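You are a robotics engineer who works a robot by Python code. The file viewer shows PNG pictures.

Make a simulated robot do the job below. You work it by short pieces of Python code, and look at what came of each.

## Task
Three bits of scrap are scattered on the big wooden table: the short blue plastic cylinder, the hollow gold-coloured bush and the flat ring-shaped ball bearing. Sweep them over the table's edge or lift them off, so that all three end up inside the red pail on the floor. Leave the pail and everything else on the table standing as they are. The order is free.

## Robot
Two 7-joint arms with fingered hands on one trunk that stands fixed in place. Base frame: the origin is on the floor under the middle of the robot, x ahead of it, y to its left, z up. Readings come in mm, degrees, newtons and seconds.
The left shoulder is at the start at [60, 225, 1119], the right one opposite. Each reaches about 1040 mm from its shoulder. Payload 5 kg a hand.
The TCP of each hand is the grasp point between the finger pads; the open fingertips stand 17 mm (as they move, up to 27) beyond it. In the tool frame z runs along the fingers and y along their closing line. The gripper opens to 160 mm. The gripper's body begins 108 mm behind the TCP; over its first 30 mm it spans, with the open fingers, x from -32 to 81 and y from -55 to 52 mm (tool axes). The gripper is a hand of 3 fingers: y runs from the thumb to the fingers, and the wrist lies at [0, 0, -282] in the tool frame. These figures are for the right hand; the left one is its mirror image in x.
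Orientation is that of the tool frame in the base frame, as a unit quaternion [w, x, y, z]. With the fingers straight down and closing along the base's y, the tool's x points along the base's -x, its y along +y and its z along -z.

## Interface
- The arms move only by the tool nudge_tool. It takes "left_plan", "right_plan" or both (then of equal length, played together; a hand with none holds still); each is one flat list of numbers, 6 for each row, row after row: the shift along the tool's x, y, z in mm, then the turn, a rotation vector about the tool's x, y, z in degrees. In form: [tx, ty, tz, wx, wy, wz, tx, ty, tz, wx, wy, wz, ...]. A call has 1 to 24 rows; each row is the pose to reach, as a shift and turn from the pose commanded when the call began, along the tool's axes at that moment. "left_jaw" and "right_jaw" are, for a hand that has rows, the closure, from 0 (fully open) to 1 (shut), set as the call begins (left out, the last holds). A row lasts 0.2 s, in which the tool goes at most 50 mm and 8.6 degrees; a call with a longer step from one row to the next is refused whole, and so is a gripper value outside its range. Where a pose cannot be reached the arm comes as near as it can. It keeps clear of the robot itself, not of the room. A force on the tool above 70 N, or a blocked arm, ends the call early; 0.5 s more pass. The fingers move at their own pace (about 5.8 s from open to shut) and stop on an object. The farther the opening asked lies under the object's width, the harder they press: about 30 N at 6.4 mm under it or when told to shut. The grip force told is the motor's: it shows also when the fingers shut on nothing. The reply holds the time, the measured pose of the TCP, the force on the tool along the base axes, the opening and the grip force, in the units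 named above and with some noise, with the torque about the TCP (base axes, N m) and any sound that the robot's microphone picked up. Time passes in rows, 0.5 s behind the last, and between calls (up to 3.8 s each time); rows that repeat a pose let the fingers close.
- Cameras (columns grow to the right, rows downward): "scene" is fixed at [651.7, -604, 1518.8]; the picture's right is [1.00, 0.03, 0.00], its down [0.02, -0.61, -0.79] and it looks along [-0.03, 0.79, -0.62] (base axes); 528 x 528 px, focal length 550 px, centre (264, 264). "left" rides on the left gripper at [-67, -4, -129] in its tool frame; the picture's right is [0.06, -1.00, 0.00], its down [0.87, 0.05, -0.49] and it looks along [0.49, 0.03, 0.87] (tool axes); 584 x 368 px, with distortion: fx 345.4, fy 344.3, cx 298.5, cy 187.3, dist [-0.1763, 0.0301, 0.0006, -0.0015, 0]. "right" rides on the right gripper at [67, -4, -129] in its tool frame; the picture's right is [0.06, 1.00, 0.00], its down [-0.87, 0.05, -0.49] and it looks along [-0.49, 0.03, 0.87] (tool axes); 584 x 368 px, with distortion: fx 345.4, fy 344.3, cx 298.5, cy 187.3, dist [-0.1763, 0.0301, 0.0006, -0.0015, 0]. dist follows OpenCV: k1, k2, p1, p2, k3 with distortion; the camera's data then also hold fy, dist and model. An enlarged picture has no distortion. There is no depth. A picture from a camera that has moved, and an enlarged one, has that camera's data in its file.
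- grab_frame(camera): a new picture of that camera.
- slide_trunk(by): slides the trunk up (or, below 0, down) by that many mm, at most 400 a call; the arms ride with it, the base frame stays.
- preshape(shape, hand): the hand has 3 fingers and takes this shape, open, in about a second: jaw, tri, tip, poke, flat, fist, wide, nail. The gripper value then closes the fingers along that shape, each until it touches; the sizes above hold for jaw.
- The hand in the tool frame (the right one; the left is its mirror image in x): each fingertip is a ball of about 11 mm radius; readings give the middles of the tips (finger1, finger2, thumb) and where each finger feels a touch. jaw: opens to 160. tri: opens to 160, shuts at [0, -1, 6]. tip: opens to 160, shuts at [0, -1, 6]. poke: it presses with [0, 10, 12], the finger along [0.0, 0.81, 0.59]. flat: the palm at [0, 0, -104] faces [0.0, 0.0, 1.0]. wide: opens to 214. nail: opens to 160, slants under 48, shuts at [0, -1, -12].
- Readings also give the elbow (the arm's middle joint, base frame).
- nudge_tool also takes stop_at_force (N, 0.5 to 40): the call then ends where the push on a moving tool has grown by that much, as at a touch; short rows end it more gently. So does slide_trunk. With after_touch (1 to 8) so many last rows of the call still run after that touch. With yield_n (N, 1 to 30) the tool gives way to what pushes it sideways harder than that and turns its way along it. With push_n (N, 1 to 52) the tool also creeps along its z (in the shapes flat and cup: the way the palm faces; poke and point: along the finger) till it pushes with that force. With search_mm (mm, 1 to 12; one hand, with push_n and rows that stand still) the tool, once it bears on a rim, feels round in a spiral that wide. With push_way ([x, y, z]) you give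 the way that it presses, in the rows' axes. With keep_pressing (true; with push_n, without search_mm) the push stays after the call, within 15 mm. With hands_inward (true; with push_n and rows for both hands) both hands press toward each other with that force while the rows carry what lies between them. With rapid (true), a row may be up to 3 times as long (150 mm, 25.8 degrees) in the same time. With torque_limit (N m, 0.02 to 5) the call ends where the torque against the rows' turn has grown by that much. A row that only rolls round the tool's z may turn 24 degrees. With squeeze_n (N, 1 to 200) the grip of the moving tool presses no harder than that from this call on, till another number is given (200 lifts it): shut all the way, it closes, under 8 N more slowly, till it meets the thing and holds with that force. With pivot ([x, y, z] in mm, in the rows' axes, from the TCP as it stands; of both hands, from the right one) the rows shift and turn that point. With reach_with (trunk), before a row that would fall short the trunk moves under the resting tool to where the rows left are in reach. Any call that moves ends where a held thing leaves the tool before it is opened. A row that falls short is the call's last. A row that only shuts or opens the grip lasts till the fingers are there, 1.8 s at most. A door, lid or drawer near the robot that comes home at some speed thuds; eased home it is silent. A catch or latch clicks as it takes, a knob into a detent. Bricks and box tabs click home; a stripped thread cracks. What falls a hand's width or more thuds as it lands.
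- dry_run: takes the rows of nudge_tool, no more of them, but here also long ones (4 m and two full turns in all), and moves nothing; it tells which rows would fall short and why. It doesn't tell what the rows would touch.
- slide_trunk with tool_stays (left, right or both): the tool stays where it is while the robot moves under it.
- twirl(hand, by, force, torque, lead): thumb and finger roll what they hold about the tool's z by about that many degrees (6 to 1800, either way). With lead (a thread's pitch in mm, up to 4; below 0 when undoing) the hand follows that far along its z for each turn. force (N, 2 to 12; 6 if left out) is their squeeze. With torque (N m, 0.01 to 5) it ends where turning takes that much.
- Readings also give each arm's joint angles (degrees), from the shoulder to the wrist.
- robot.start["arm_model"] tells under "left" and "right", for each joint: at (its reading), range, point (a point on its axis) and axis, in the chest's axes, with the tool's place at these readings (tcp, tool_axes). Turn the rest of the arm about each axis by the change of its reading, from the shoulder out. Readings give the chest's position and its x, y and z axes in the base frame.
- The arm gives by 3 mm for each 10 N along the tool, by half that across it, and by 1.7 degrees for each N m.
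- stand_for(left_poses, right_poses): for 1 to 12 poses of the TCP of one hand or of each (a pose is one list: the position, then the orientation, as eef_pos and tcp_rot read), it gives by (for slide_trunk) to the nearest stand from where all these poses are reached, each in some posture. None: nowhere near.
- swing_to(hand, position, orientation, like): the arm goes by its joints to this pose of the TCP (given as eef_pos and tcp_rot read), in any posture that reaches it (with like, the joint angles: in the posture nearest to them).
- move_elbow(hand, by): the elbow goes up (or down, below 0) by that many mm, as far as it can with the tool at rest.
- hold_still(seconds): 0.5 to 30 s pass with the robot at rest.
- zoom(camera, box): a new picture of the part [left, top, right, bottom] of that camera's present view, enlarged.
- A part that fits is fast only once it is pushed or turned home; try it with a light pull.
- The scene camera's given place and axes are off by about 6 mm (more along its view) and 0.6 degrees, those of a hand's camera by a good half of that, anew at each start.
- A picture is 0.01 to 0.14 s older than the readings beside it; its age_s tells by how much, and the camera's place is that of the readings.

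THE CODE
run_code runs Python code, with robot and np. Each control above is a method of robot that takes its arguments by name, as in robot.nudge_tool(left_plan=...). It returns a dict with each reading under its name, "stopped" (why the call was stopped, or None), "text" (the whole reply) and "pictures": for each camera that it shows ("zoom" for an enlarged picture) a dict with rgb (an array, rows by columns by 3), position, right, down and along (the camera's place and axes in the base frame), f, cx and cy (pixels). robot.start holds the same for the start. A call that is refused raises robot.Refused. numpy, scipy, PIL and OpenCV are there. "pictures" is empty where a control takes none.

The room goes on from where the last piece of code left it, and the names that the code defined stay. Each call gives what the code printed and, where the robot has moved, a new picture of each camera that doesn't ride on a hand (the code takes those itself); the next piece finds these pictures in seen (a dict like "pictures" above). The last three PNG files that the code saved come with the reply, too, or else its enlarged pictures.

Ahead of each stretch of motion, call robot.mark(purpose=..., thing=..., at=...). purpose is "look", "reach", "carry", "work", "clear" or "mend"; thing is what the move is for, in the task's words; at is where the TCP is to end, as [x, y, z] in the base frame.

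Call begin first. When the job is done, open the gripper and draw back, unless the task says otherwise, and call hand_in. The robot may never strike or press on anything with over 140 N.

Request:
begin()

```text
The code runs in /workdir/runs/start0.
time: 0.0
left_eef_pos: [485.4, 511.9, 1075.6]
left_tcp_rot: [0.0, 0.0, 1.0, 0.0]
left_contact_force: [0.6, 0.0, 0.2]
left_moment: [0.03, 0.0, -0.02]
left_gripper_width: 159.7
left_gripper_force: 0.0
left_shape: jaw
left_fingertips: [[-14.1, 92.1, 5.9], [15.1, 90.8, 5.8], [-0.3, -91.6, 5.1]]
left_joint angles: [21.1, 11.3, -3.1, 95.4, -41.4, 78.1, 50.6]
left_elbow: [166.4, 401.4, 1464.8]
right_eef_pos: [529.4, 45.9, 1016.9]
right_tcp_rot: [0.0, 0.0, 1.0, -0.001]
right_contact_force: [1.2, 0.5, -0.2]
right_moment: [-0.01, 0.0, -0.01]
right_gripper_width: 159.8
right_gripper_force: 0.0
right_shape: jaw
right_fingertips: [[14.4, 90.3, 7.3], [-15.5, 90.8, 7.2], [0.0, -91.6, 5.1]]
right_joint angles: [-33.0, 38.6, 1.1, 94.5, -39.5, 70.5, -63.4]
right_elbow: [290.6, -179.4, 1446.0]
trunk travel left (down, up): [-507.0, 83.0]
chest position: [-0.4, 0.7, 1119.7]
chest axes: [[1.0, 0.0004, -0.0001], [-0.0004, 1.0, -0.0001], [0.0001, 0.0001, 1.0]]
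at 0 s; pictures: scene
```

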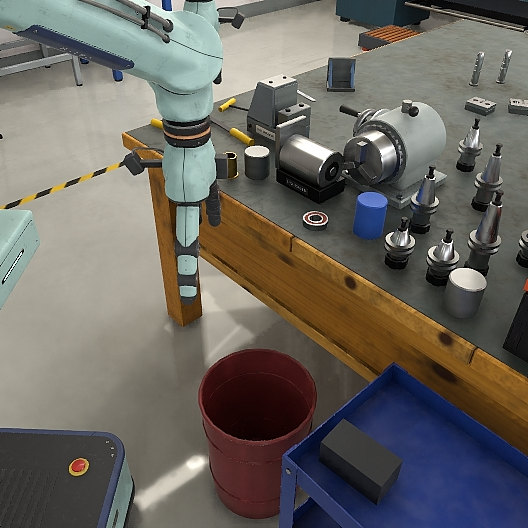

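```python
from PIL import Image
import json
print(robot.start.keys())
print({k:v for k,v in robot.start['pictures']['scene'].items() if k!='rgb'})
print(robot.start['arm_model'])
P={}
for c in ['left','right']:
    r=robot.grab_frame(camera=c); p=r['pictures'][c]; P[c+'0']=p
    print({k:v for k,v in p.items() if k!='rgb'})
    Image.fromarray(p['rgb']).resize((1168,736),Image.LANCZOS).save(c+'0.png')
r=robot.zoom(camera='scene',box=[200,110,400,310]); p=r['pictures']['zoom']; P['z0']=p
print({k:v for k,v in p.items() if k!='rgb'}, p['rgb'].shape)
Image.fromarray(p['rgb']).save('z0.png')
```

```text
dict_keys(['stopped', 'text', 'time', 'left_eef_pos', 'left_tcp_rot', 'left_contact_force', 'left_moment', 'left_gripper_width', 'left_gripper_force', 'left_shape', 'left_fingertips', 'left_joint angles', 'left_elbow', 'right_eef_pos', 'right_tcp_rot', 'right_contact_force', 'right_moment', 'right_gripper_width', 'right_gripper_force', 'right_shape', 'right_fingertips', 'right_joint angles', 'right_elbow', 'trunk travel left (down, up)', 'chest position', 'chest axes', 'pictures', 'arm_model'])
{'position': array([ 651.7, -604. , 1518.8]), 'right': array([0.9994, 0.0338, 0.    ]), 'down': array([ 0.0208, -0.6148, -0.7884]), 'along': array([-0.0267,  0.7879, -0.6152]), 'f': 549.9, 'cx': 264.0, 'cy': 264.0, 'age_s': 0.079}
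{'left': {'at': [21.13, 11.27, -3.08, 95.4, -41.44, 78.12, 50.59], 'range': [[-129.0, 129.0], [-84.0, 118.0], [-147.0, 147.0], [2.0, 147.0], [-164.0, 164.0], [-164.0, 164.0], [-172.0, 172.0]], 'point': [[59.9, 166.1, -160.3], [59.9, 224.7, 0.1], [81.9, 273.1, 108.2], [167.9, 398.4, 348.0], [276.9, 446.0, 335.8], [486.7, 511.5, 238.6], [486.7, 511.5, 168.6]], 'axis': [[-0.0001, 0.3428, 0.9394], [-0.3605, 0.8763, -0.3198], [-0.1822, -0.4024, -0.8972], [-0.4092, 0.8607, -0.3029], [-0.873, -0.2727, 0.4044], [-0.5501, 0.6687, 0.5002], [0.0, -0.0001, 1.0]], 'slides': [False, False, False, False, False, False, False], 'tcp': [486.7, 511.5, -43.1], 'tool_axes': [[-1.0, -0.0004, 0.0], [-0.0004, 1.0, 0.0001], [0.0, 0.0001, -1.0]]}, 'right': {'at': [-33.01, 38.58, 1.09, 94.55, -39.47, 70.48, -63.44], 'range': [[-129.0, 129.0], [-84.0, 118.0], [-147.0, 147.0], [2.0, 147.0], [-164.0, 164.0], [-164.0, 164.0], [-172.0, 172.0]], 'point': [[59.9, -166.4, -160.4], [59.9, -225.0, 0.1], [122.9, -218.8, 102.6], [295.1, -180.0, 324.9], [385.3, -105.7, 300.0], [529.9, 44.0, 179.8], [529.9, 44.0, 109.8]], 'axis': [[0.0001, 0.343, -0.9393], [-0.5448, 0.7877, 0.2876], [0.5229, 0.051, 0.8509], [-0.5572, 0.7759, 0.2959], [0.6015, 0.6228, -0.5003], [-0.3867, 0.7747, -0.5003], [0.0006, 0.0002, -1.0]], 'slides': [False, False, False, False, False, False, False], 'tcp': [530.0, 44.0, -101.9], 'tool_axes': [[-1.0, 0.0002, -0.0006], [0.0002, 1.0, 0.0002], [0.0006, 0.0002, -1.0]]}}
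{'position': array([ 554.1,  506.5, 1205.1]), 'right': array([-0.0632, -0.998 , -0.001 ]), 'down': array([-0.869 ,  0.0545,  0.4917]), 'along': array([-0.4907,  0.0319, -0.8708]), 'f': 345.4, 'cx': 298.5, 'cy': 187.3, 'fy': 344.3, 'dist': array([-0.1763,  0.0301,  0.0006, -0.0015,  0.    ]), 'model': 'radial', 'age_s': 0.017}
{'position': array([ 462.3,   40. , 1146.2]), 'right': array([-0.0611,  0.9981, -0.0016]), 'down': array([0.8681, 0.054 , 0.4934]), 'along': array([ 0.4926,  0.0287, -0.8698]), 'f': 345.4, 'cx': 298.5, 'cy': 187.3, 'fy': 344.3, 'dist': array([-0.1763,  0.0301,  0.0006, -0.0015,  0.    ]), 'model': 'radial', 'age_s': 0.032}
{'position': array([ 651.7, -604. , 1518.8]), 'right': array([0.9994, 0.0338, 0.    ]), 'down': array([ 0.0208, -0.6148, -0.7884]), 'along': array([-0.0267,  0.7879, -0.6152]), 'f': 1451.6, 'cx': 169.0, 'cy': 406.6, 'age_s': 0.079} (528, 528, 3)
at 0 s; pictures: left0.png, right0.png, z0.png
```

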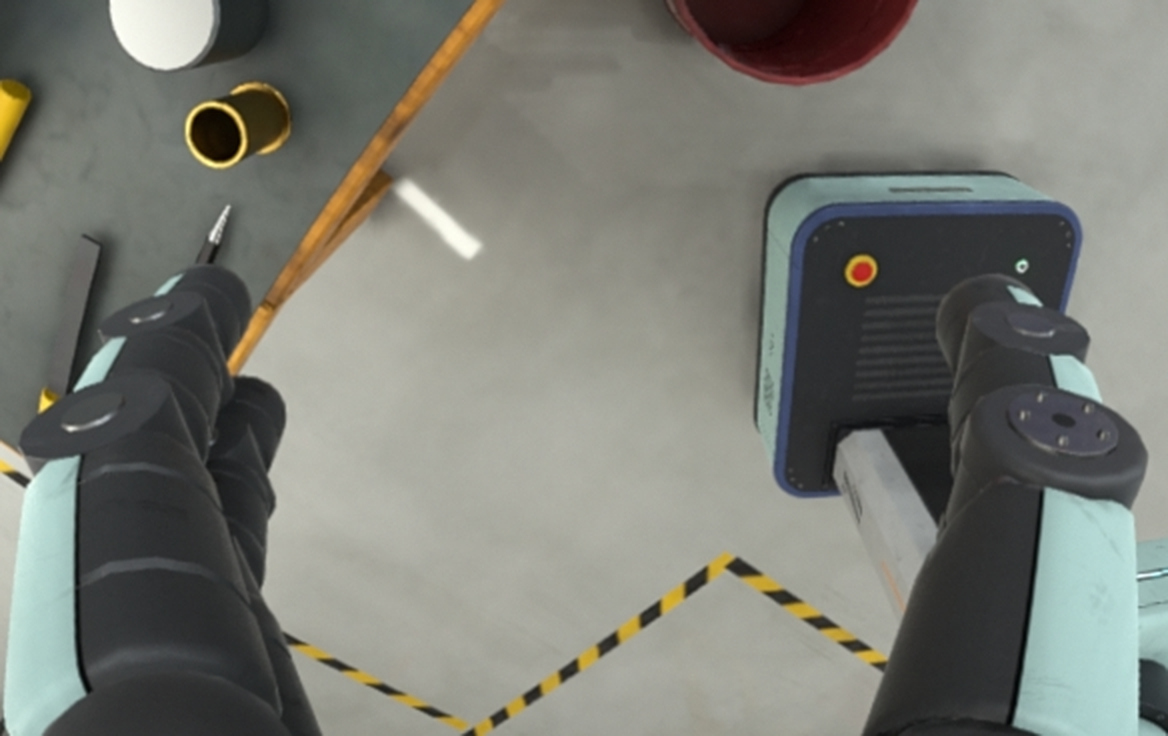

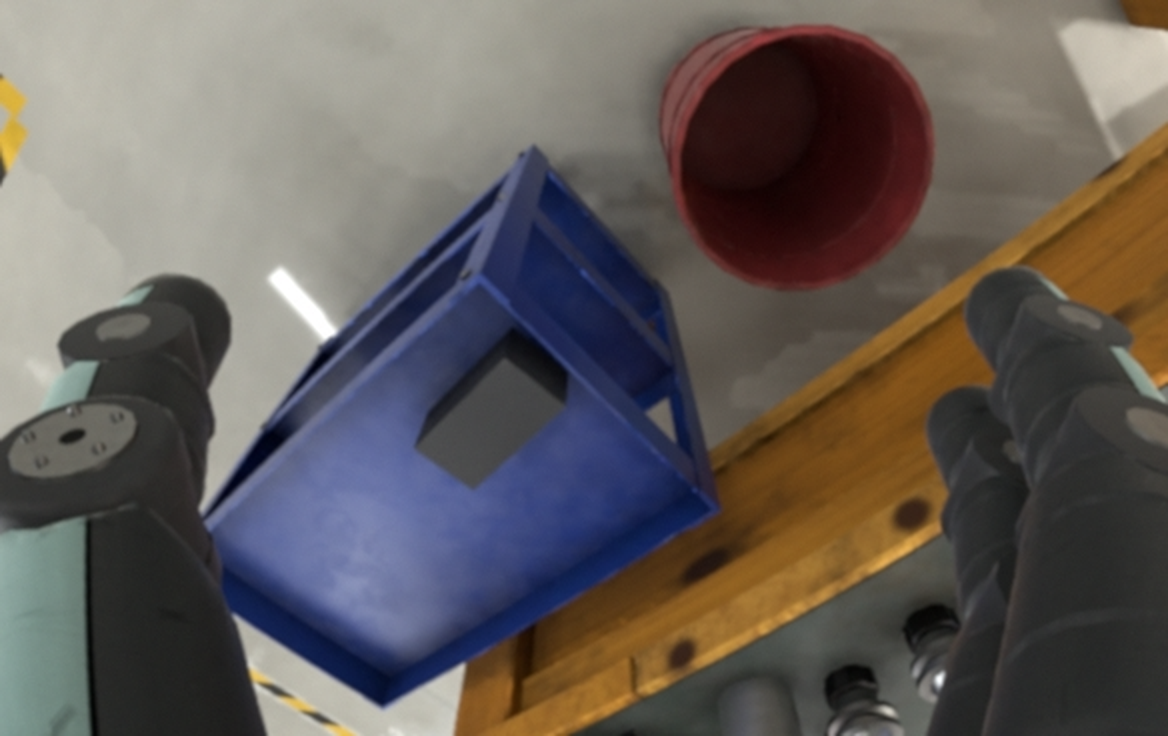

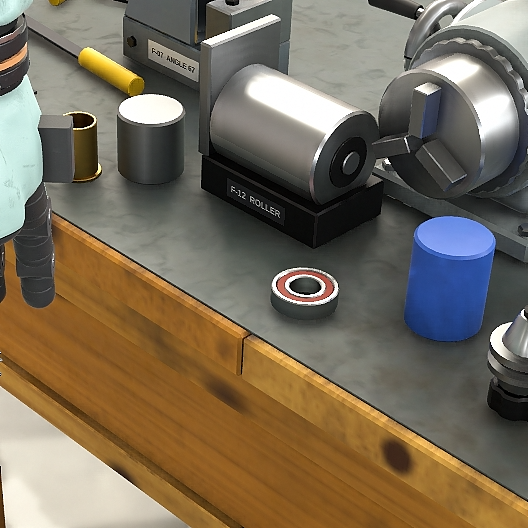

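```python
def Z(cam,box,name,scale=2):
    r=robot.zoom(camera=cam,box=box); p=r['pictures']['zoom']; P[name]=p
    im=Image.fromarray(p['rgb']); im=im.resize((im.width*scale,im.height*scale),Image.LANCZOS); im.save(name+'.png')
    print(name,{k:v for k,v in p.items() if k!='rgb'}, p['rgb'].shape)
    return p
Z('scene',[200,120,288,208],'zb')
Z('scene',[295,165,395,265],'zc')
Z('left',[40,0,200,120],'zl')
```

```text
zb {'position': array([ 651.7, -604. , 1518.8]), 'right': array([0.9994, 0.0338, 0.    ]), 'down': array([ 0.0208, -0.6148, -0.7884]), 'along': array([-0.0267,  0.7879, -0.6152]), 'f': 3299.1, 'cx': 384.0, 'cy': 864.0, 'age_s': 0.079} (528, 528, 3)
zc {'position': array([ 651.7, -604. , 1518.8]), 'right': array([0.9994, 0.0338, 0.    ]), 'down': array([ 0.0208, -0.6148, -0.7884]), 'along': array([-0.0267,  0.7879, -0.6152]), 'f': 2903.2, 'cx': -163.7, 'cy': 522.7, 'age_s': 0.079} (528, 528, 3)
zl {'position': array([ 554.1,  506.5, 1205.1]), 'right': array([-0.0632, -0.998 , -0.001 ]), 'down': array([-0.869 ,  0.0545,  0.4917]), 'along': array([-0.4907,  0.0319, -0.8708]), 'f': 814.5, 'cx': 776.8, 'cy': 534.8, 'age_s': 0.017} (372, 584, 3)
at 0 s; pictures: zb.png, zc.png, zl.png
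```

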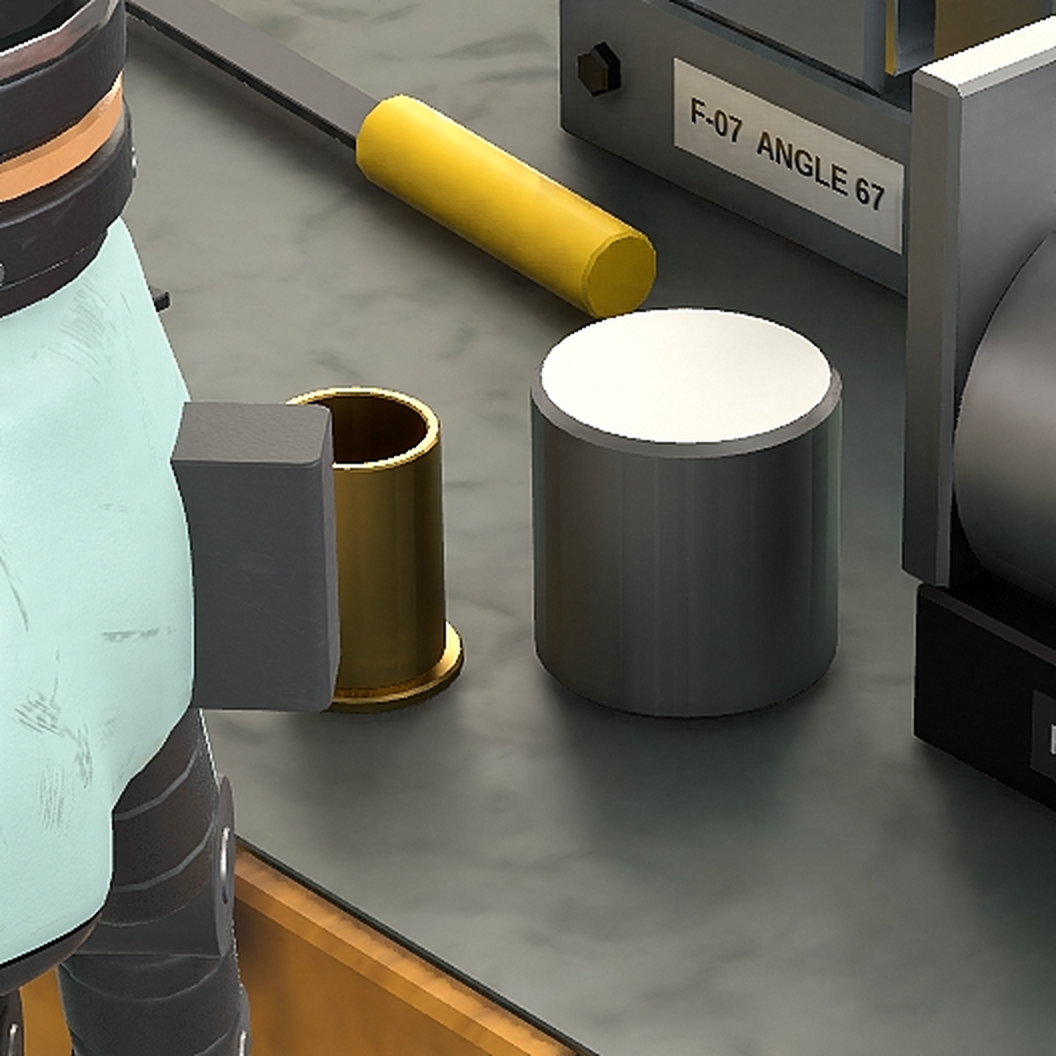

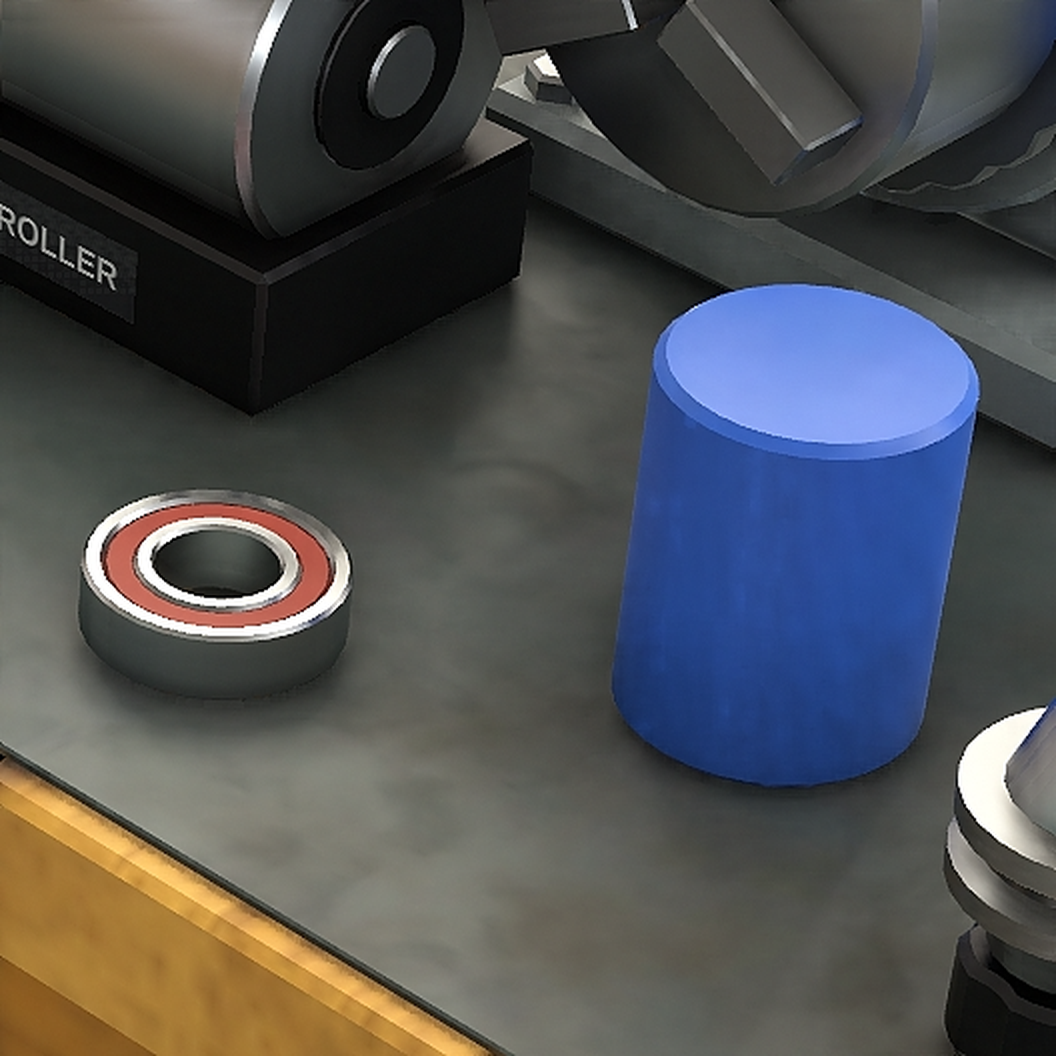

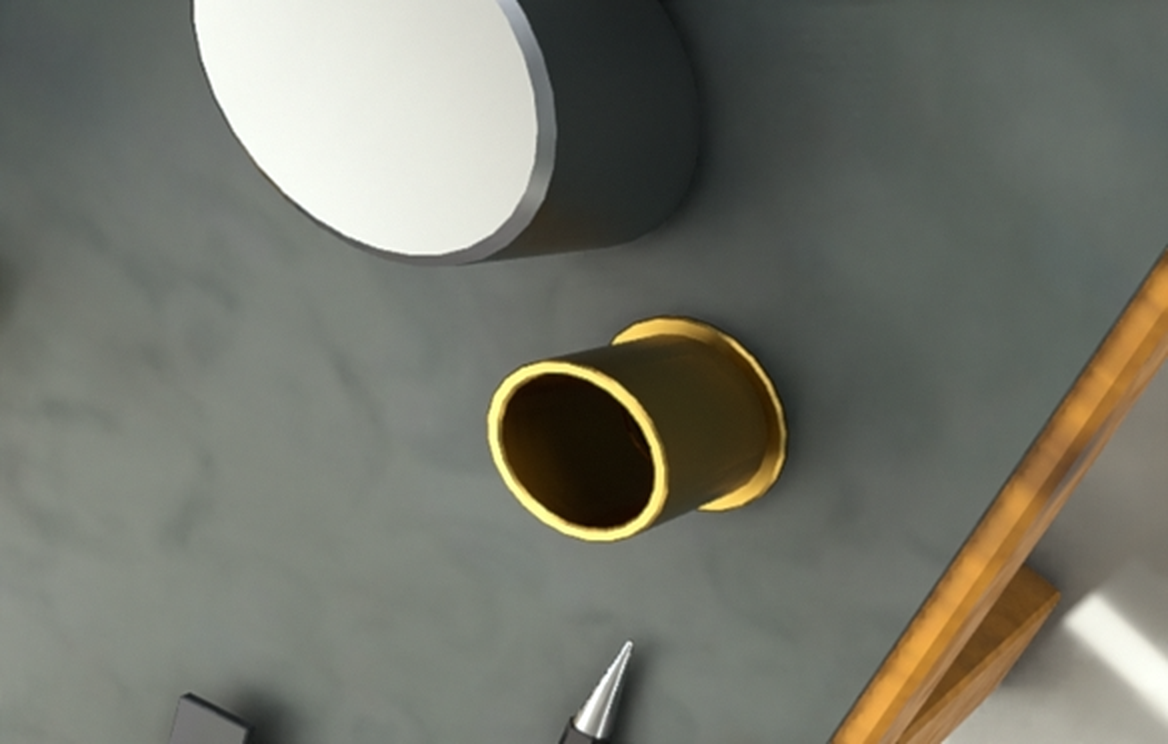

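```python
import cv2
from scipy.spatial.transform import Rotation as Rot
def ray(p,u,v):
    if 'dist' in p:
        K=np.array([[p['f'],0,p['cx']],[0,p['fy'],p['cy']],[0,0,1.]])
        x,y=cv2.undistortPointsIter(np.array([[[u,v]]],float),K,np.array(p['dist']),None,None,(3,100,1e-9))[0,0]
    else: x,y=(u-p['cx'])/p['f'],(v-p['cy'])/p['f']
    d=p['along']+x*p['right']+y*p['down']; return np.array(p['position'],float),d/np.linalg.norm(d)
def proj(p,X):
    X=np.atleast_2d(X)-p['position']; c=np.stack([X@p['right'],X@p['down'],X@p['along']],1)
    if 'dist' in p:
        K=np.array([[p['f'],0,p['cx']],[0,p['fy'],p['cy']],[0,0,1.]])
        return cv2.projectPoints(c,np.zeros(3),np.zeros(3),K,np.array(p['dist']))[0][:,0]
    return c[:,:2]/c[:,2:]*p['f']+[p['cx'],p['cy']]
def tri(*rs):
    A=np.zeros((3,3));b=np.zeros(3)
    for o,d in rs:
        M=np.eye(3)-np.outer(d,d);A+=M;b+=M@o
    X=np.linalg.solve(A,b); return X,[np.linalg.norm(np.cross(X-o,d)) for o,d in rs]
def onz(p,u,v,z):
    o,d=ray(p,u,v); return o+d*(z-o[2])/d[2]
np.set_printoptions(precision=1,suppress=True)
print('bush top',tri(ray(P['zb'],355/2,428/2),ray(P['zl'],577/2,451/2)))
print('bush flange top',tri(ray(P['zb'],361/2,649/2),ray(P['zl'],693/2,414/2)))
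print('steel cyl top',tri(ray(P['zb'],686/2,375/2),ray(P['zl'],365/2,62/2)))
Z('right',[310,0,490,160],'zr')
Z('scene',[180,340,340,528],'zp')
```

```text
bush top (array([514.8, 709.7, 852.7]), [np.float64(1.6537489463857065), np.float64(1.6537489463857264)])
bush flange top (array([514.2, 711.8, 797. ]), [np.float64(1.2490180445091483), np.float64(1.2490180445089663)])
steel cyl top (array([585.1, 720.5, 860.4]), [np.float64(3.749222832556702), np.float64(3.7492228325565713)])
zr {'position': array([ 462.3,   40. , 1146.2]), 'right': array([-0.1,  1. , -0. ]), 'down': array([0.9, 0.1, 0.5]), 'along': array([ 0.5,  0. , -0.9]), 'f': 688.0, 'cx': 62.6, 'cy': 426.8, 'age_s': 0.032} (372, 584, 3)
zp {'position': array([ 651.7, -604. , 1518.8]), 'right': array([1., 0., 0.]), 'down': array([ 0. , -0.6, -0.8]), 'along': array([-0. ,  0.8, -0.6]), 'f': 1544.3, 'cx': 275.2, 'cy': -213.4, 'age_s': 0.079} (528, 528, 3)
at 0 s; pictures: zr.png, zp.png
```

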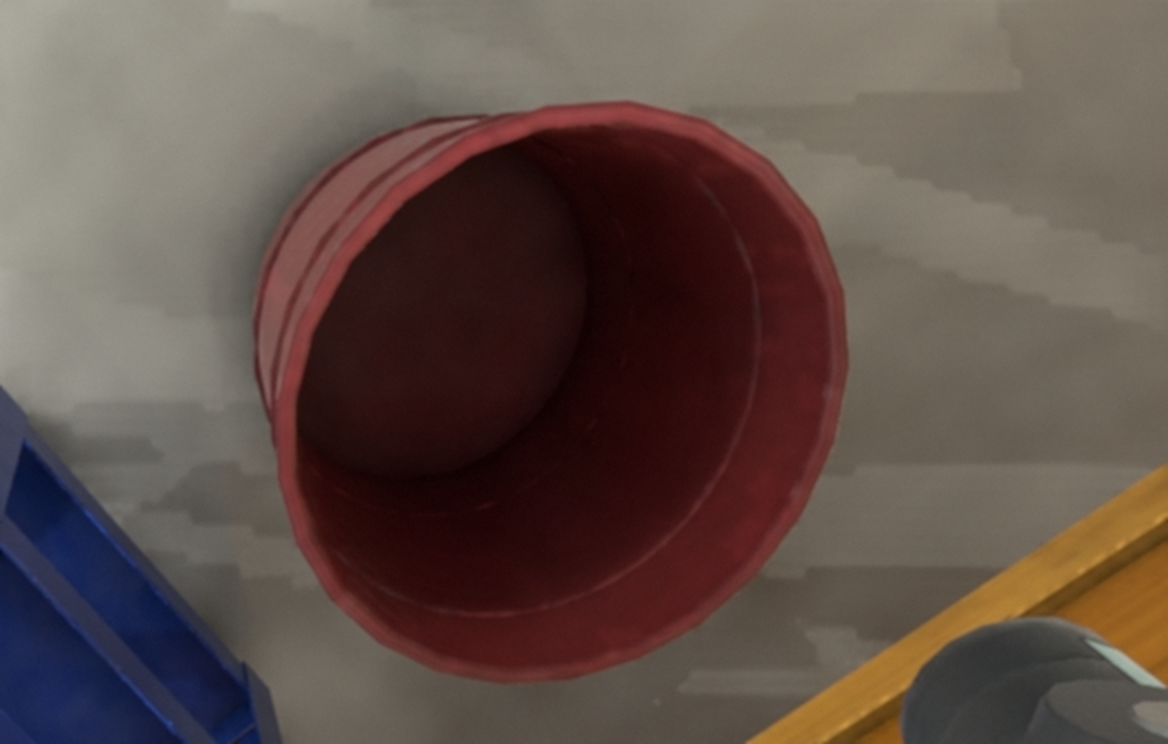

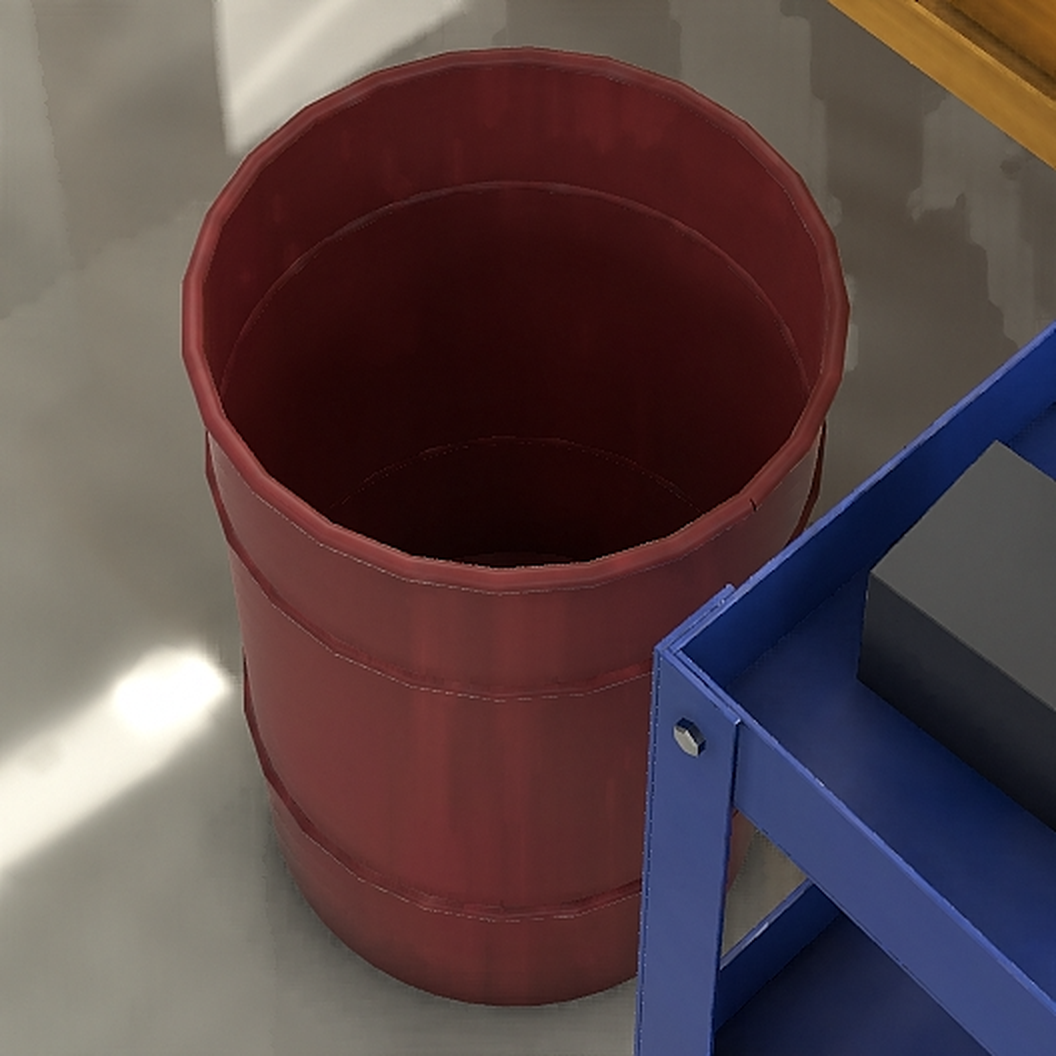

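```python
from scipy.optimize import least_squares
np.set_printoptions(precision=2,suppress=True)
def fitcirc(obs,x0,z=None):
    def f(x):
        zz=x[3] if z is None else z
        return [np.linalg.norm(onz(p,u/s,v/s,zz)[:2]-x[:2])-x[2] for p,s,pts in obs for u,v in pts]
    r=least_squares(f,x0); return r.x,np.abs(r.fun).max()
o1=(P['zp'],2,[(182,320),(205,215),(300,108),(420,58),(527,46),(650,66),(760,135),(835,235),(850,310),(815,440),(700,545),(560,585),(410,572),(300,525),(205,425)])
o2=(P['zr'],2,[(630,101),(712,121),(812,212),(848,350),(830,460),(760,570),(640,657),(520,683),(400,660),(330,595),(280,480),(285,370),(335,262),(460,140)])
print('pail rim',fitcirc([o1,o2],[600,200,140,400]))
print('pail bottom',fitcirc([(P['zp'],2,[(297,895),(340,945),(420,990),(520,1006),(600,992),(635,976)])],[600,200,120],z=0))
for zt in [790,794,800]:
    print(zt)
    print(' bearing base',fitcirc([(P['zc'],2,[(80,625),(100,660),(150,688),(215,698),(290,685),(335,657),(349,625)])],[700,400,25],z=zt))
    for h in [14,15,16]:print(' bearing top',h,fitcirc([(P['zc'],2,[(81,560),(120,510),(210,489),(300,510),(353,570),(320,620),(220,641),(120,615)])],[700,400,25],z=zt+h))
    print(' blue base',fitcirc([(P['zc'],2,[(612,690),(630,730),(700,773),(780,786),(860,776),(910,745),(924,715)])],[800,400,25],z=zt))
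    for h in [75,80,85]:print(' blue top',h,fitcirc([(P['zc'],2,[(666,355),(710,300),(800,284),(900,303),(969,370),(930,425),(835,444),(720,416)])],[800,400,25],z=zt+h))
print('bush top',fitcirc([(P['zl'],2,[(488,420),(505,380),(550,360),(610,378),(655,425),(668,480),(650,525),(605,542),(545,522),(500,470)])],[515,710,20],z=852.7))
print('flange',fitcirc([(P['zl'],2,[(612,342),(660,317),(720,330),(770,380),(787,440),(765,490),(710,511)])],[515,710,20],z=797))
print('steel',fitcirc([(P['zl'],2,[(192,10),(210,90),(270,180),(350,243),(430,266),(500,253),(545,190),(555,120),(540,50)])],[585,720,20],z=858))
S=robot.start['pictures']['scene']
zt=794
for n,(p,u,v,z) in dict(edge1=(P['zb'],240/2,838/2,zt),edge2=(P['zc'],0,745/2,zt),edge3=(P['zc'],505/2,1054/2,zt),edge4=(S,527,377,zt),corner=(S,122,133,zt),
   rollerF=(P['zc'],252/2,413/2,zt),rollerR=(P['zc'],520/2,277/2,zt),rollerL=(P['zb'],915/2,735/2,zt),th1=(S,397,261,zt),th2=(S,420,226,zt),th3=(S,439,278,zt),pen=(P['zl'],630/2,642/2,zt+4),file=(P['zb'],620/2,275/2,zt+11),angle=(P['zb'],562/2,130/2,zt)).items():
    print(n,onz(p,u,v,z))
print('cart corner',tri(ray(S,283,456),ray(P['right0'],477/2,275/2)))
print('cart corner2',tri(ray(S,394,363),ray(P['right0'],718/2,511/2)))
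```

```text
pail rim (array([604.57, 268.55, 144.79, 434.4 ]), np.float64(6.599627795257334))
pail bottom (array([601.02, 308.4 , 134.92]), np.float64(0.308192348478741))
790
 bearing base (array([  24224.99, -364380.61,  365608.05]), np.float64(15.828982641804032))
 bearing top 14 (array([736.56, 490.55,  30.59]), np.float64(0.6589961016217032))
 bearing top 15 (array([736.44, 489.02,  30.55]), np.float64(0.6580741763625433))
 bearing top 16 (array([736.33, 487.49,  30.51]), np.float64(0.6571522492115633))
 blue base (array([ -29147.04, -322344.64,  324180.36]), np.float64(16.820849265903234))
 blue top 75 (array([861.85, 480.99,  32.65]), np.float64(0.5297025277412217))
 blue top 80 (array([860.24, 472.7 ,  32.4 ]), np.float64(0.5256515990685244))
 blue top 85 (array([858.64, 464.4 ,  32.15]), np.float64(0.5216007109469629))
794
 bearing base (array([  25371.2 , -382513.01,  383770.77]), np.float64(15.740549735259265))
 bearing top 14 (array([736.09, 484.42,  30.42]), np.float64(0.655308389787109))
 bearing top 15 (array([735.97, 482.89,  30.38]), np.float64(0.654386457921067))
 bearing top 16 (array([735.85, 481.36,  30.34]), np.float64(0.6534645247842228))
 blue base (array([ -50259.43, -549032.52,  551843.42]), np.float64(16.725626157713123))
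 blue top 75 (array([860.57, 474.36,  32.45]), np.float64(0.5264617820699087))
 blue top 80 (array([858.96, 466.06,  32.2 ]), np.float64(0.5224108852197702))
 blue top 85 (array([857.35, 457.76,  31.95]), np.float64(0.5183598580329054))
800
 bearing base (array([  36551.46, -555371.73,  556981.86]), np.float64(15.613340694573708))
 bearing top 14 (array([735.38, 475.24,  30.16]), np.float64(0.6497767844145628))
 bearing top 15 (array([735.26, 473.7 ,  30.12]), np.float64(0.6488548492144517))
 bearing top 16 (array([735.14, 472.17,  30.08]), np.float64(0.6479329147321913))
 blue base (array([ -31381.05, -346216.07,  348141.51]), np.float64(16.588648396893404))
 blue top 75 (array([858.64, 464.4 ,  32.15]), np.float64(0.5216007109469629))
 blue top 80 (array([857.03, 456.1 ,  31.9 ]), np.float64(0.5175496676054578))
 blue top 85 (array([855.42, 447.8 ,  31.65]), np.float64(0.5134987149077972))
bush top (array([512.71, 709.39,  17.67]), np.float64(0.178566351803763))
flange (array([512.61, 711.93,  21.4 ]), np.float64(0.2877831729461846))
steel (array([579.37, 719.91,  31.19]), np.float64(0.581822674932063))
edge1 [495.76 632.53 794.  ]
edge2 [687.76 432.72 794.  ]
edge3 [788.82 327.14 794.  ]
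edge4 [1076.54   28.03  794.  ]
corner [160.35 965.78 794.  ]
rollerF [748.59 571.16 794.  ]
rollerR [816.85 636.28 794.  ]
rollerL [640.66 682.23 794.  ]
th1 [906.67 344.48 794.  ]
th2 [981.81 481.77 794.  ]
th3 [984.71 289.35 794.  ]
pen [461.72 744.18 798.  ]
file [564.9  887.22 805.  ]
angle [544.18 994.61 794.  ]
cart corner (array([664.81, -41.32, 644.71]), [np.float64(1.9562416999118168), np.float64(1.9562416999118588)])
cart corner2 (array([895.46, 184.52, 642.43]), [np.float64(4.1901668918483335), np.float64(4.190166891848142)])
at 0 s; pictures: none, as the robot has not moved
```

```python
Z('scene',[330,130,500,300],'zn')
Z('scene',[145,230,235,320],'zf')
Z('left',[320,0,560,152],'zl2')
```

```text
zn {'position': array([ 651.7, -604. , 1518.8]), 'right': array([1.  , 0.03, 0.  ]), 'down': array([ 0.02, -0.61, -0.79]), 'along': array([-0.03,  0.79, -0.62]), 'f': 1707.8, 'cx': -205.0, 'cy': 416.2, 'age_s': 0.079} (528, 528, 3)
zf {'position': array([ 651.7, -604. , 1518.8]), 'right': array([1.  , 0.03, 0.  ]), 'down': array([ 0.02, -0.61, -0.79]), 'along': array([-0.03,  0.79, -0.62]), 'f': 3225.8, 'cx': 698.1, 'cy': 199.5, 'age_s': 0.079} (528, 528, 3)
zl2 {'position': array([ 554.1,  506.5, 1205.1]), 'right': array([-0.06, -1.  , -0.  ]), 'down': array([-0.87,  0.05,  0.49]), 'along': array([-0.49,  0.03, -0.87]), 'f': 660.4, 'cx': -35.2, 'cy': 440.0, 'age_s': 0.017} (372, 584, 3)
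at 0 s; pictures: zn.png, zf.png, zl2.png
```

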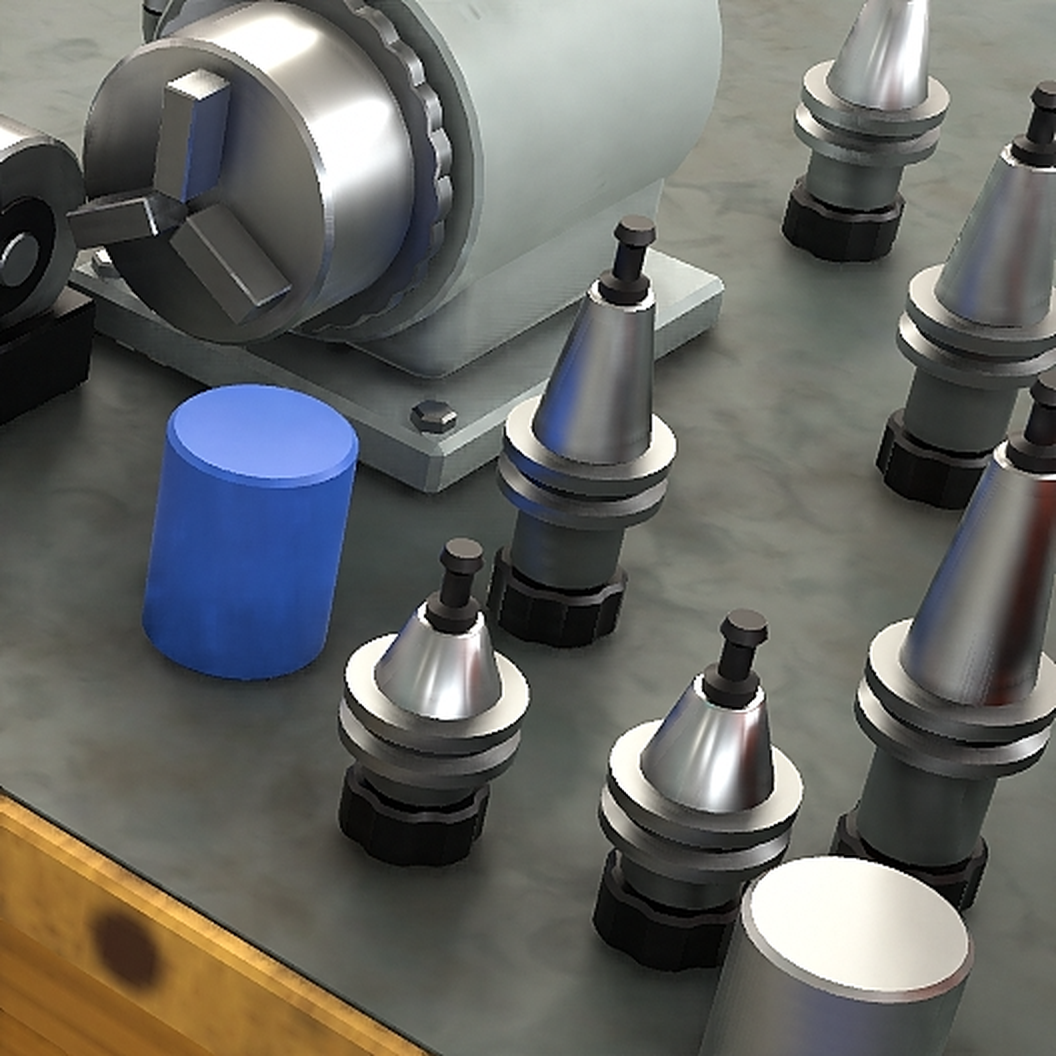

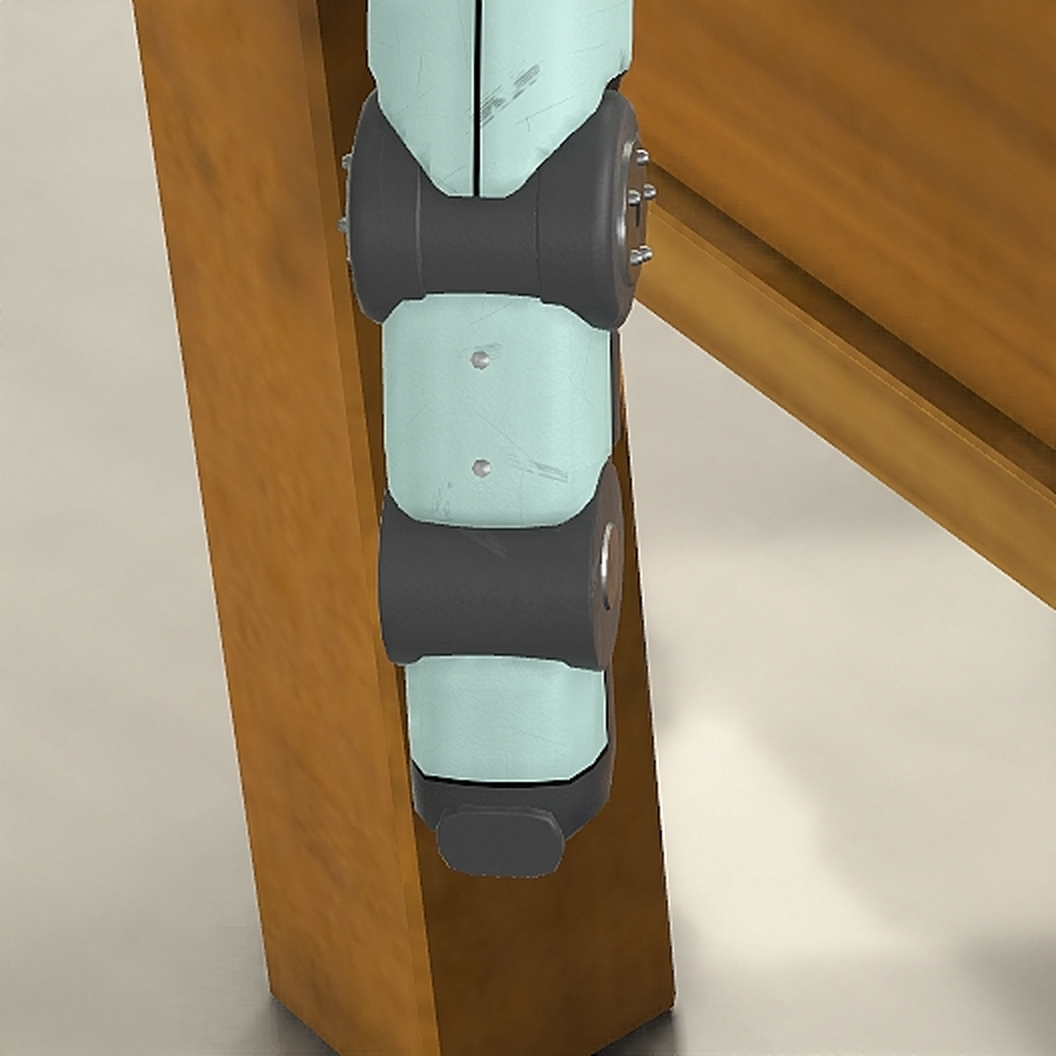

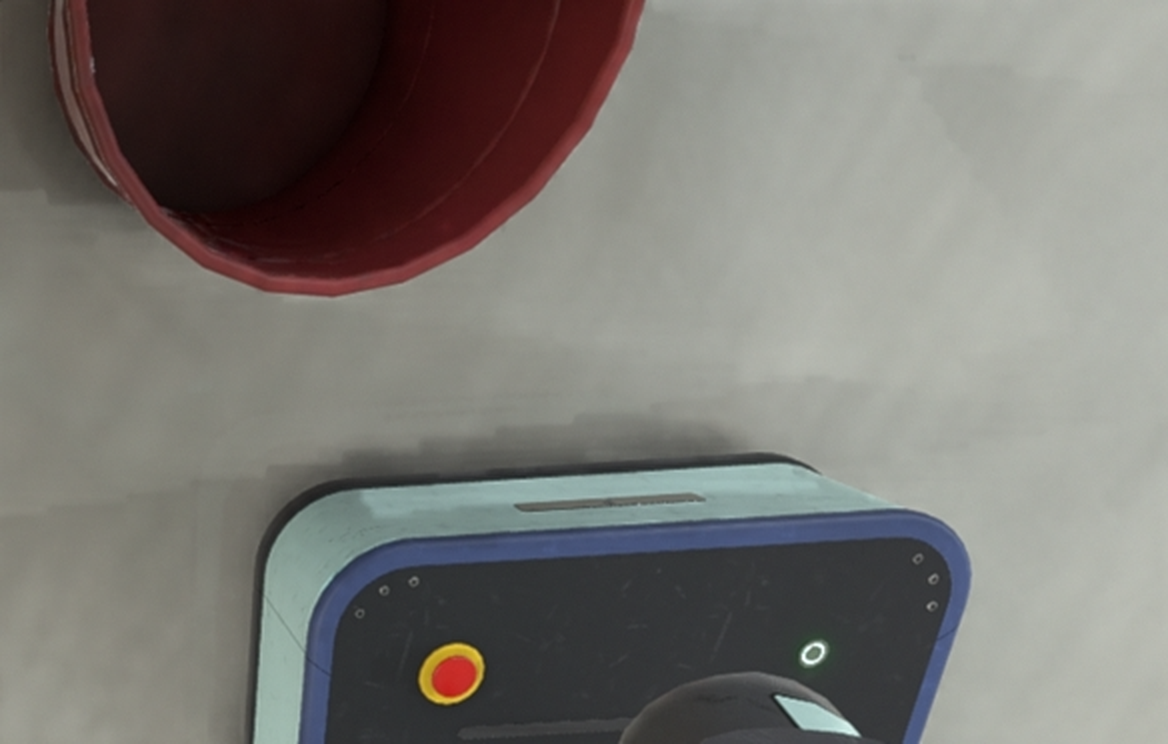

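```python
def adj(p,c):
    # c: rotation (deg, camera axes) and shift (mm, camera axes)
    B=np.stack([p['right'],p['down'],p['along']],1)
    B2=B@Rot.from_rotvec(np.radians(c[:3])).as_matrix()
    q=dict(p); q['right'],q['down'],q['along']=B2.T; q['position']=p['position']+B@c[3:6]; return q
P['S']=S
camof=dict(S='s',z0='s',zb='s',zc='s',zp='s',zn='s',zf='s',zl='l',zl2='l',left0='l',zr='r',right0='r')
# circles: name -> (center key, radius key, z key), observations
circ=[
 ('pail','pr','pz','zp',o1[2],5),('pail','pr','pz','zr',o2[2],5),
 ('pail','pr','pz','zl2',[(70,10),(82,105),(140,215),(205,268),(270,292),(335,296),(400,283),(470,250),(535,198),(590,130),(635,35)],5),
 ('pail','pbr','zero','zp',[(297,895),(340,945),(420,990),(520,1006),(600,992),(635,976)],4),
 ('bush','br','bz','zl',[(488,420),(505,380),(550,360),(610,378),(655,425),(668,480),(650,525),(605,542),(545,522),(500,470)],2),
 ('bush','br','bz','zb',[(290,401),(320,390),(355,386),(400,392),(430,407),(440,427),(425,451),(390,466),(345,470)],2),
 ('bush','fr','fz','zl',[(612,342),(660,317),(720,330),(770,380),(787,440),(765,490),(710,511)],3),
 ('bush','fr','zt','zb',[(463,662),(450,688),(415,706),(365,713),(330,711)],2),
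 ('steel','sr','sz','zl',[(195,10),(212,90),(272,180),(350,237),(420,255),(480,242),(525,190),(538,125),(525,55),(500,3)],3),
 ('steel','sr','sz','zb',[(541,375),(580,328),(685,308),(790,330),(832,377),(790,424),(685,443),(580,420)],2),
 ('steel','sbr','zt','zb',[(536,650),(560,685),(620,710),(690,717),(760,708),(820,680),(838,650)],2),
 ('bear','ber','bez','zc',[(81,560),(120,510),(210,489),(300,510),(353,570),(320,620),(220,641),(120,615)],2),
 ('bear','ber','zt','zc',[(80,625),(100,660),(150,688),(215,698),(290,685),(335,657),(349,625)],2),
 ('blue','blr','zt','zc',[(612,690),(630,730),(700,773),(780,786),(860,776),(910,745),(924,715)],2),
 ('blue','bltr','blz','zc',[(666,355),(710,300),(800,284),(900,303),(969,370),(930,425),(835,444),(720,416)],2),
 ('th1','t1r','zt','zn',[(339,825),(360,850),(405,865),(450,861),(483,835)],3),
 ('th1','t1fr','t1z','zn',[(344,680),(365,645),(500,655),(529,695),(500,733),(440,742),(375,722)],3),
 ('th2','t1r','zt','zn',[(490,612),(515,636),(555,646),(600,638),(622,612)],3),
 ('th2','t1fr','t2z','zn',[(503,435),(525,402),(655,415),(677,450),(650,485),(595,494),(530,475)],3),
]
pts=[('c1',[('S',283.5,456.5,1),('right0',477/2,275/2,1)]),('c2',[('S',394.5,363.5,1),('right0',718/2,511/2,1)]),('es',[('S',79,465.5,1),('zl2',453/2,677/2,1.5)])]
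V=dict(s=np.zeros(6),l=np.zeros(6),r=np.zeros(6),pail=[605,280],pr=[147],pz=[410],pbr=[130],bush=[513,710],br=[17.7],bz=[852],fr=[21.4],fz=[797],zt=[794],steel=[580,720],sr=[29],sz=[860],sbr=[31],bear=[736,483],ber=[30.5],bez=[809],blue=[860,470],blr=[35],bltr=[32],blz=[872],th1=[907,344],th2=[982,482],t1r=[25],t1fr=[31],t1z=[850],t2z=[870],c1=[665,-41,645],c2=[895,184,642],es=[180,130,300])
def cres(p,C,r,z,pp):
    t=np.linspace(0,2*np.pi,361)
    uv=proj(p,np.stack([C[0]+r*np.cos(t),C[1]+r*np.sin(t),z+0*t],1))*2
    out=[]
    for q in np.array(pp,float):
        m=(uv[1:]+uv[:-1])/2; i=np.argmin(((m-q)**2).sum(1)); d=uv[i+1]-uv[i]; d/=np.linalg.norm(d)
        e=q-uv[i]; out.append(d[0]*e[1]-d[1]*e[0])
    return np.array(out)
extra=[]
def BA():
    global V
    keys=list(V); sizes=[len(V[k]) for k in keys]
    def un(x):
        W=dict(zip(keys,np.split(x,np.cumsum(sizes)[:-1]))); return W
    def f(x,vb=False):
        W=un(x); W['zero']=[0.]; res=[]
        cam={n:adj(P[n],W[camof[n]]) for n in camof}
        for c,r,z,n,pp,sg in circ:
            e=cres(cam[n],W[c],W[r][0],W[z][0],pp); res+=list(e/sg)
            if vb: print(c,n,round(float(np.abs(e).max()),1),end='; ')
        for k,ob in pts:
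            for n,u,v,sg in ob:
                e=proj(cam[n],W[k])[0]-[u,v]; res+=list(e/sg)
                if vb: print(k,n,e,end='; ')
        res+=list(W['s']/[.45,.45,.45,4,4,8])+list(W['l']/[.27,.27,.27,2.5,2.5,4])+list(W['r']/[.27,.27,.27,2.5,2.5,4])
        res+=[(W['c1'][2]-W['c2'][2])/1,(W['fz'][0]-W['zt'][0]-2)/1]
        for g in extra: res+=list(np.atleast_1d(g(W,cam)))
        return np.array(res)
    r=least_squares(f,np.concatenate([np.array(V[k],float) for k in keys]),loss='soft_l1')
    V=un(r.x); sd=un(np.sqrt(np.diag(np.linalg.pinv(r.jac.T@r.jac)))); f(r.x,True); print()
    for k in keys: print(k,V[k],'+-',sd[k])
BA()
```

```text
pail zp 3.2; pail zr 5.8; pail zl2 1.9; pail zp 2.8; bush zl 1.1; bush zb 1.2; bush zl 2.7; bush zb 2.3; steel zl 1.8; steel zb 1.8; steel zb 2.5; bear zc 1.4; bear zc 2.3; blue zc 1.4; blue zc 1.2; th1 zn 1.6; th1 zn 2.1; th2 zn 2.7; th2 zn 6.2; c1 S [-0.21  0.22]; c1 right0 [0.17 0.19]; c2 S [ 0.09 -0.33]; c2 right0 [-0.21 -0.14]; es S [0.24 0.08]; es zl2 [0.01 0.35]; 
s [-0.85 -0.07 -0.47  0.14  1.67  0.86] +- [0.17 0.16 0.17 3.45 3.91 6.1 ]
l [-0.23  0.03  0.12 -0.62  0.12 -4.55] +- [0.22 0.23 0.25 2.48 2.32 4.55]
r [ 0.22 -0.05 -0.06 -0.23 -1.04  1.34] +- [0.27 0.22 0.23 2.32 2.57 3.41]
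pail [607.36 280.1 ] +- [3.29 3.32]
pr [150.95] +- [1.02]
pz [385.44] +- [5.59]
pbr [136.14] +- [4.29]
bush [508.42 735.34] +- [3.41 3.88]
br [19.92] +- [0.23]
bz [811.6] +- [4.39]
fr [23.99] +- [0.36]
fz [754.42] +- [4.68]
zt [752.17] +- [4.51]
steel [583.45 746.73] +- [3.47 3.97]
sr [32.81] +- [0.28]
sz [820.91] +- [4.4]
sbr [34.92] +- [0.42]
bear [736.8  508.56] +- [3.25 3.24]
ber [31.11] +- [0.27]
bez [767.61] +- [4.51]
blue [861.9  484.41] +- [3.51 3.44]
blr [35.23] +- [0.42]
bltr [32.65] +- [0.29]
blz [841.13] +- [4.3]
th1 [912.23 366.73] +- [3.57 3.65]
th2 [988.11 503.66] +- [4.02 4.08]
t1r [26.12] +- [0.75]
t1fr [32.35] +- [0.49]
t1z [811.8] +- [4.49]
t2z [827.01] +- [4.51]
c1 [669.59 -46.1  621.14] +- [3.12 3.2  4.87]
c2 [903.37 185.39 621.09] +- [4.23 3.75 4.91]
es [167.08 132.47 259.47] +- [4.92 4.16 7.77]
at 0 s; pictures: none, as the robot has not moved
```

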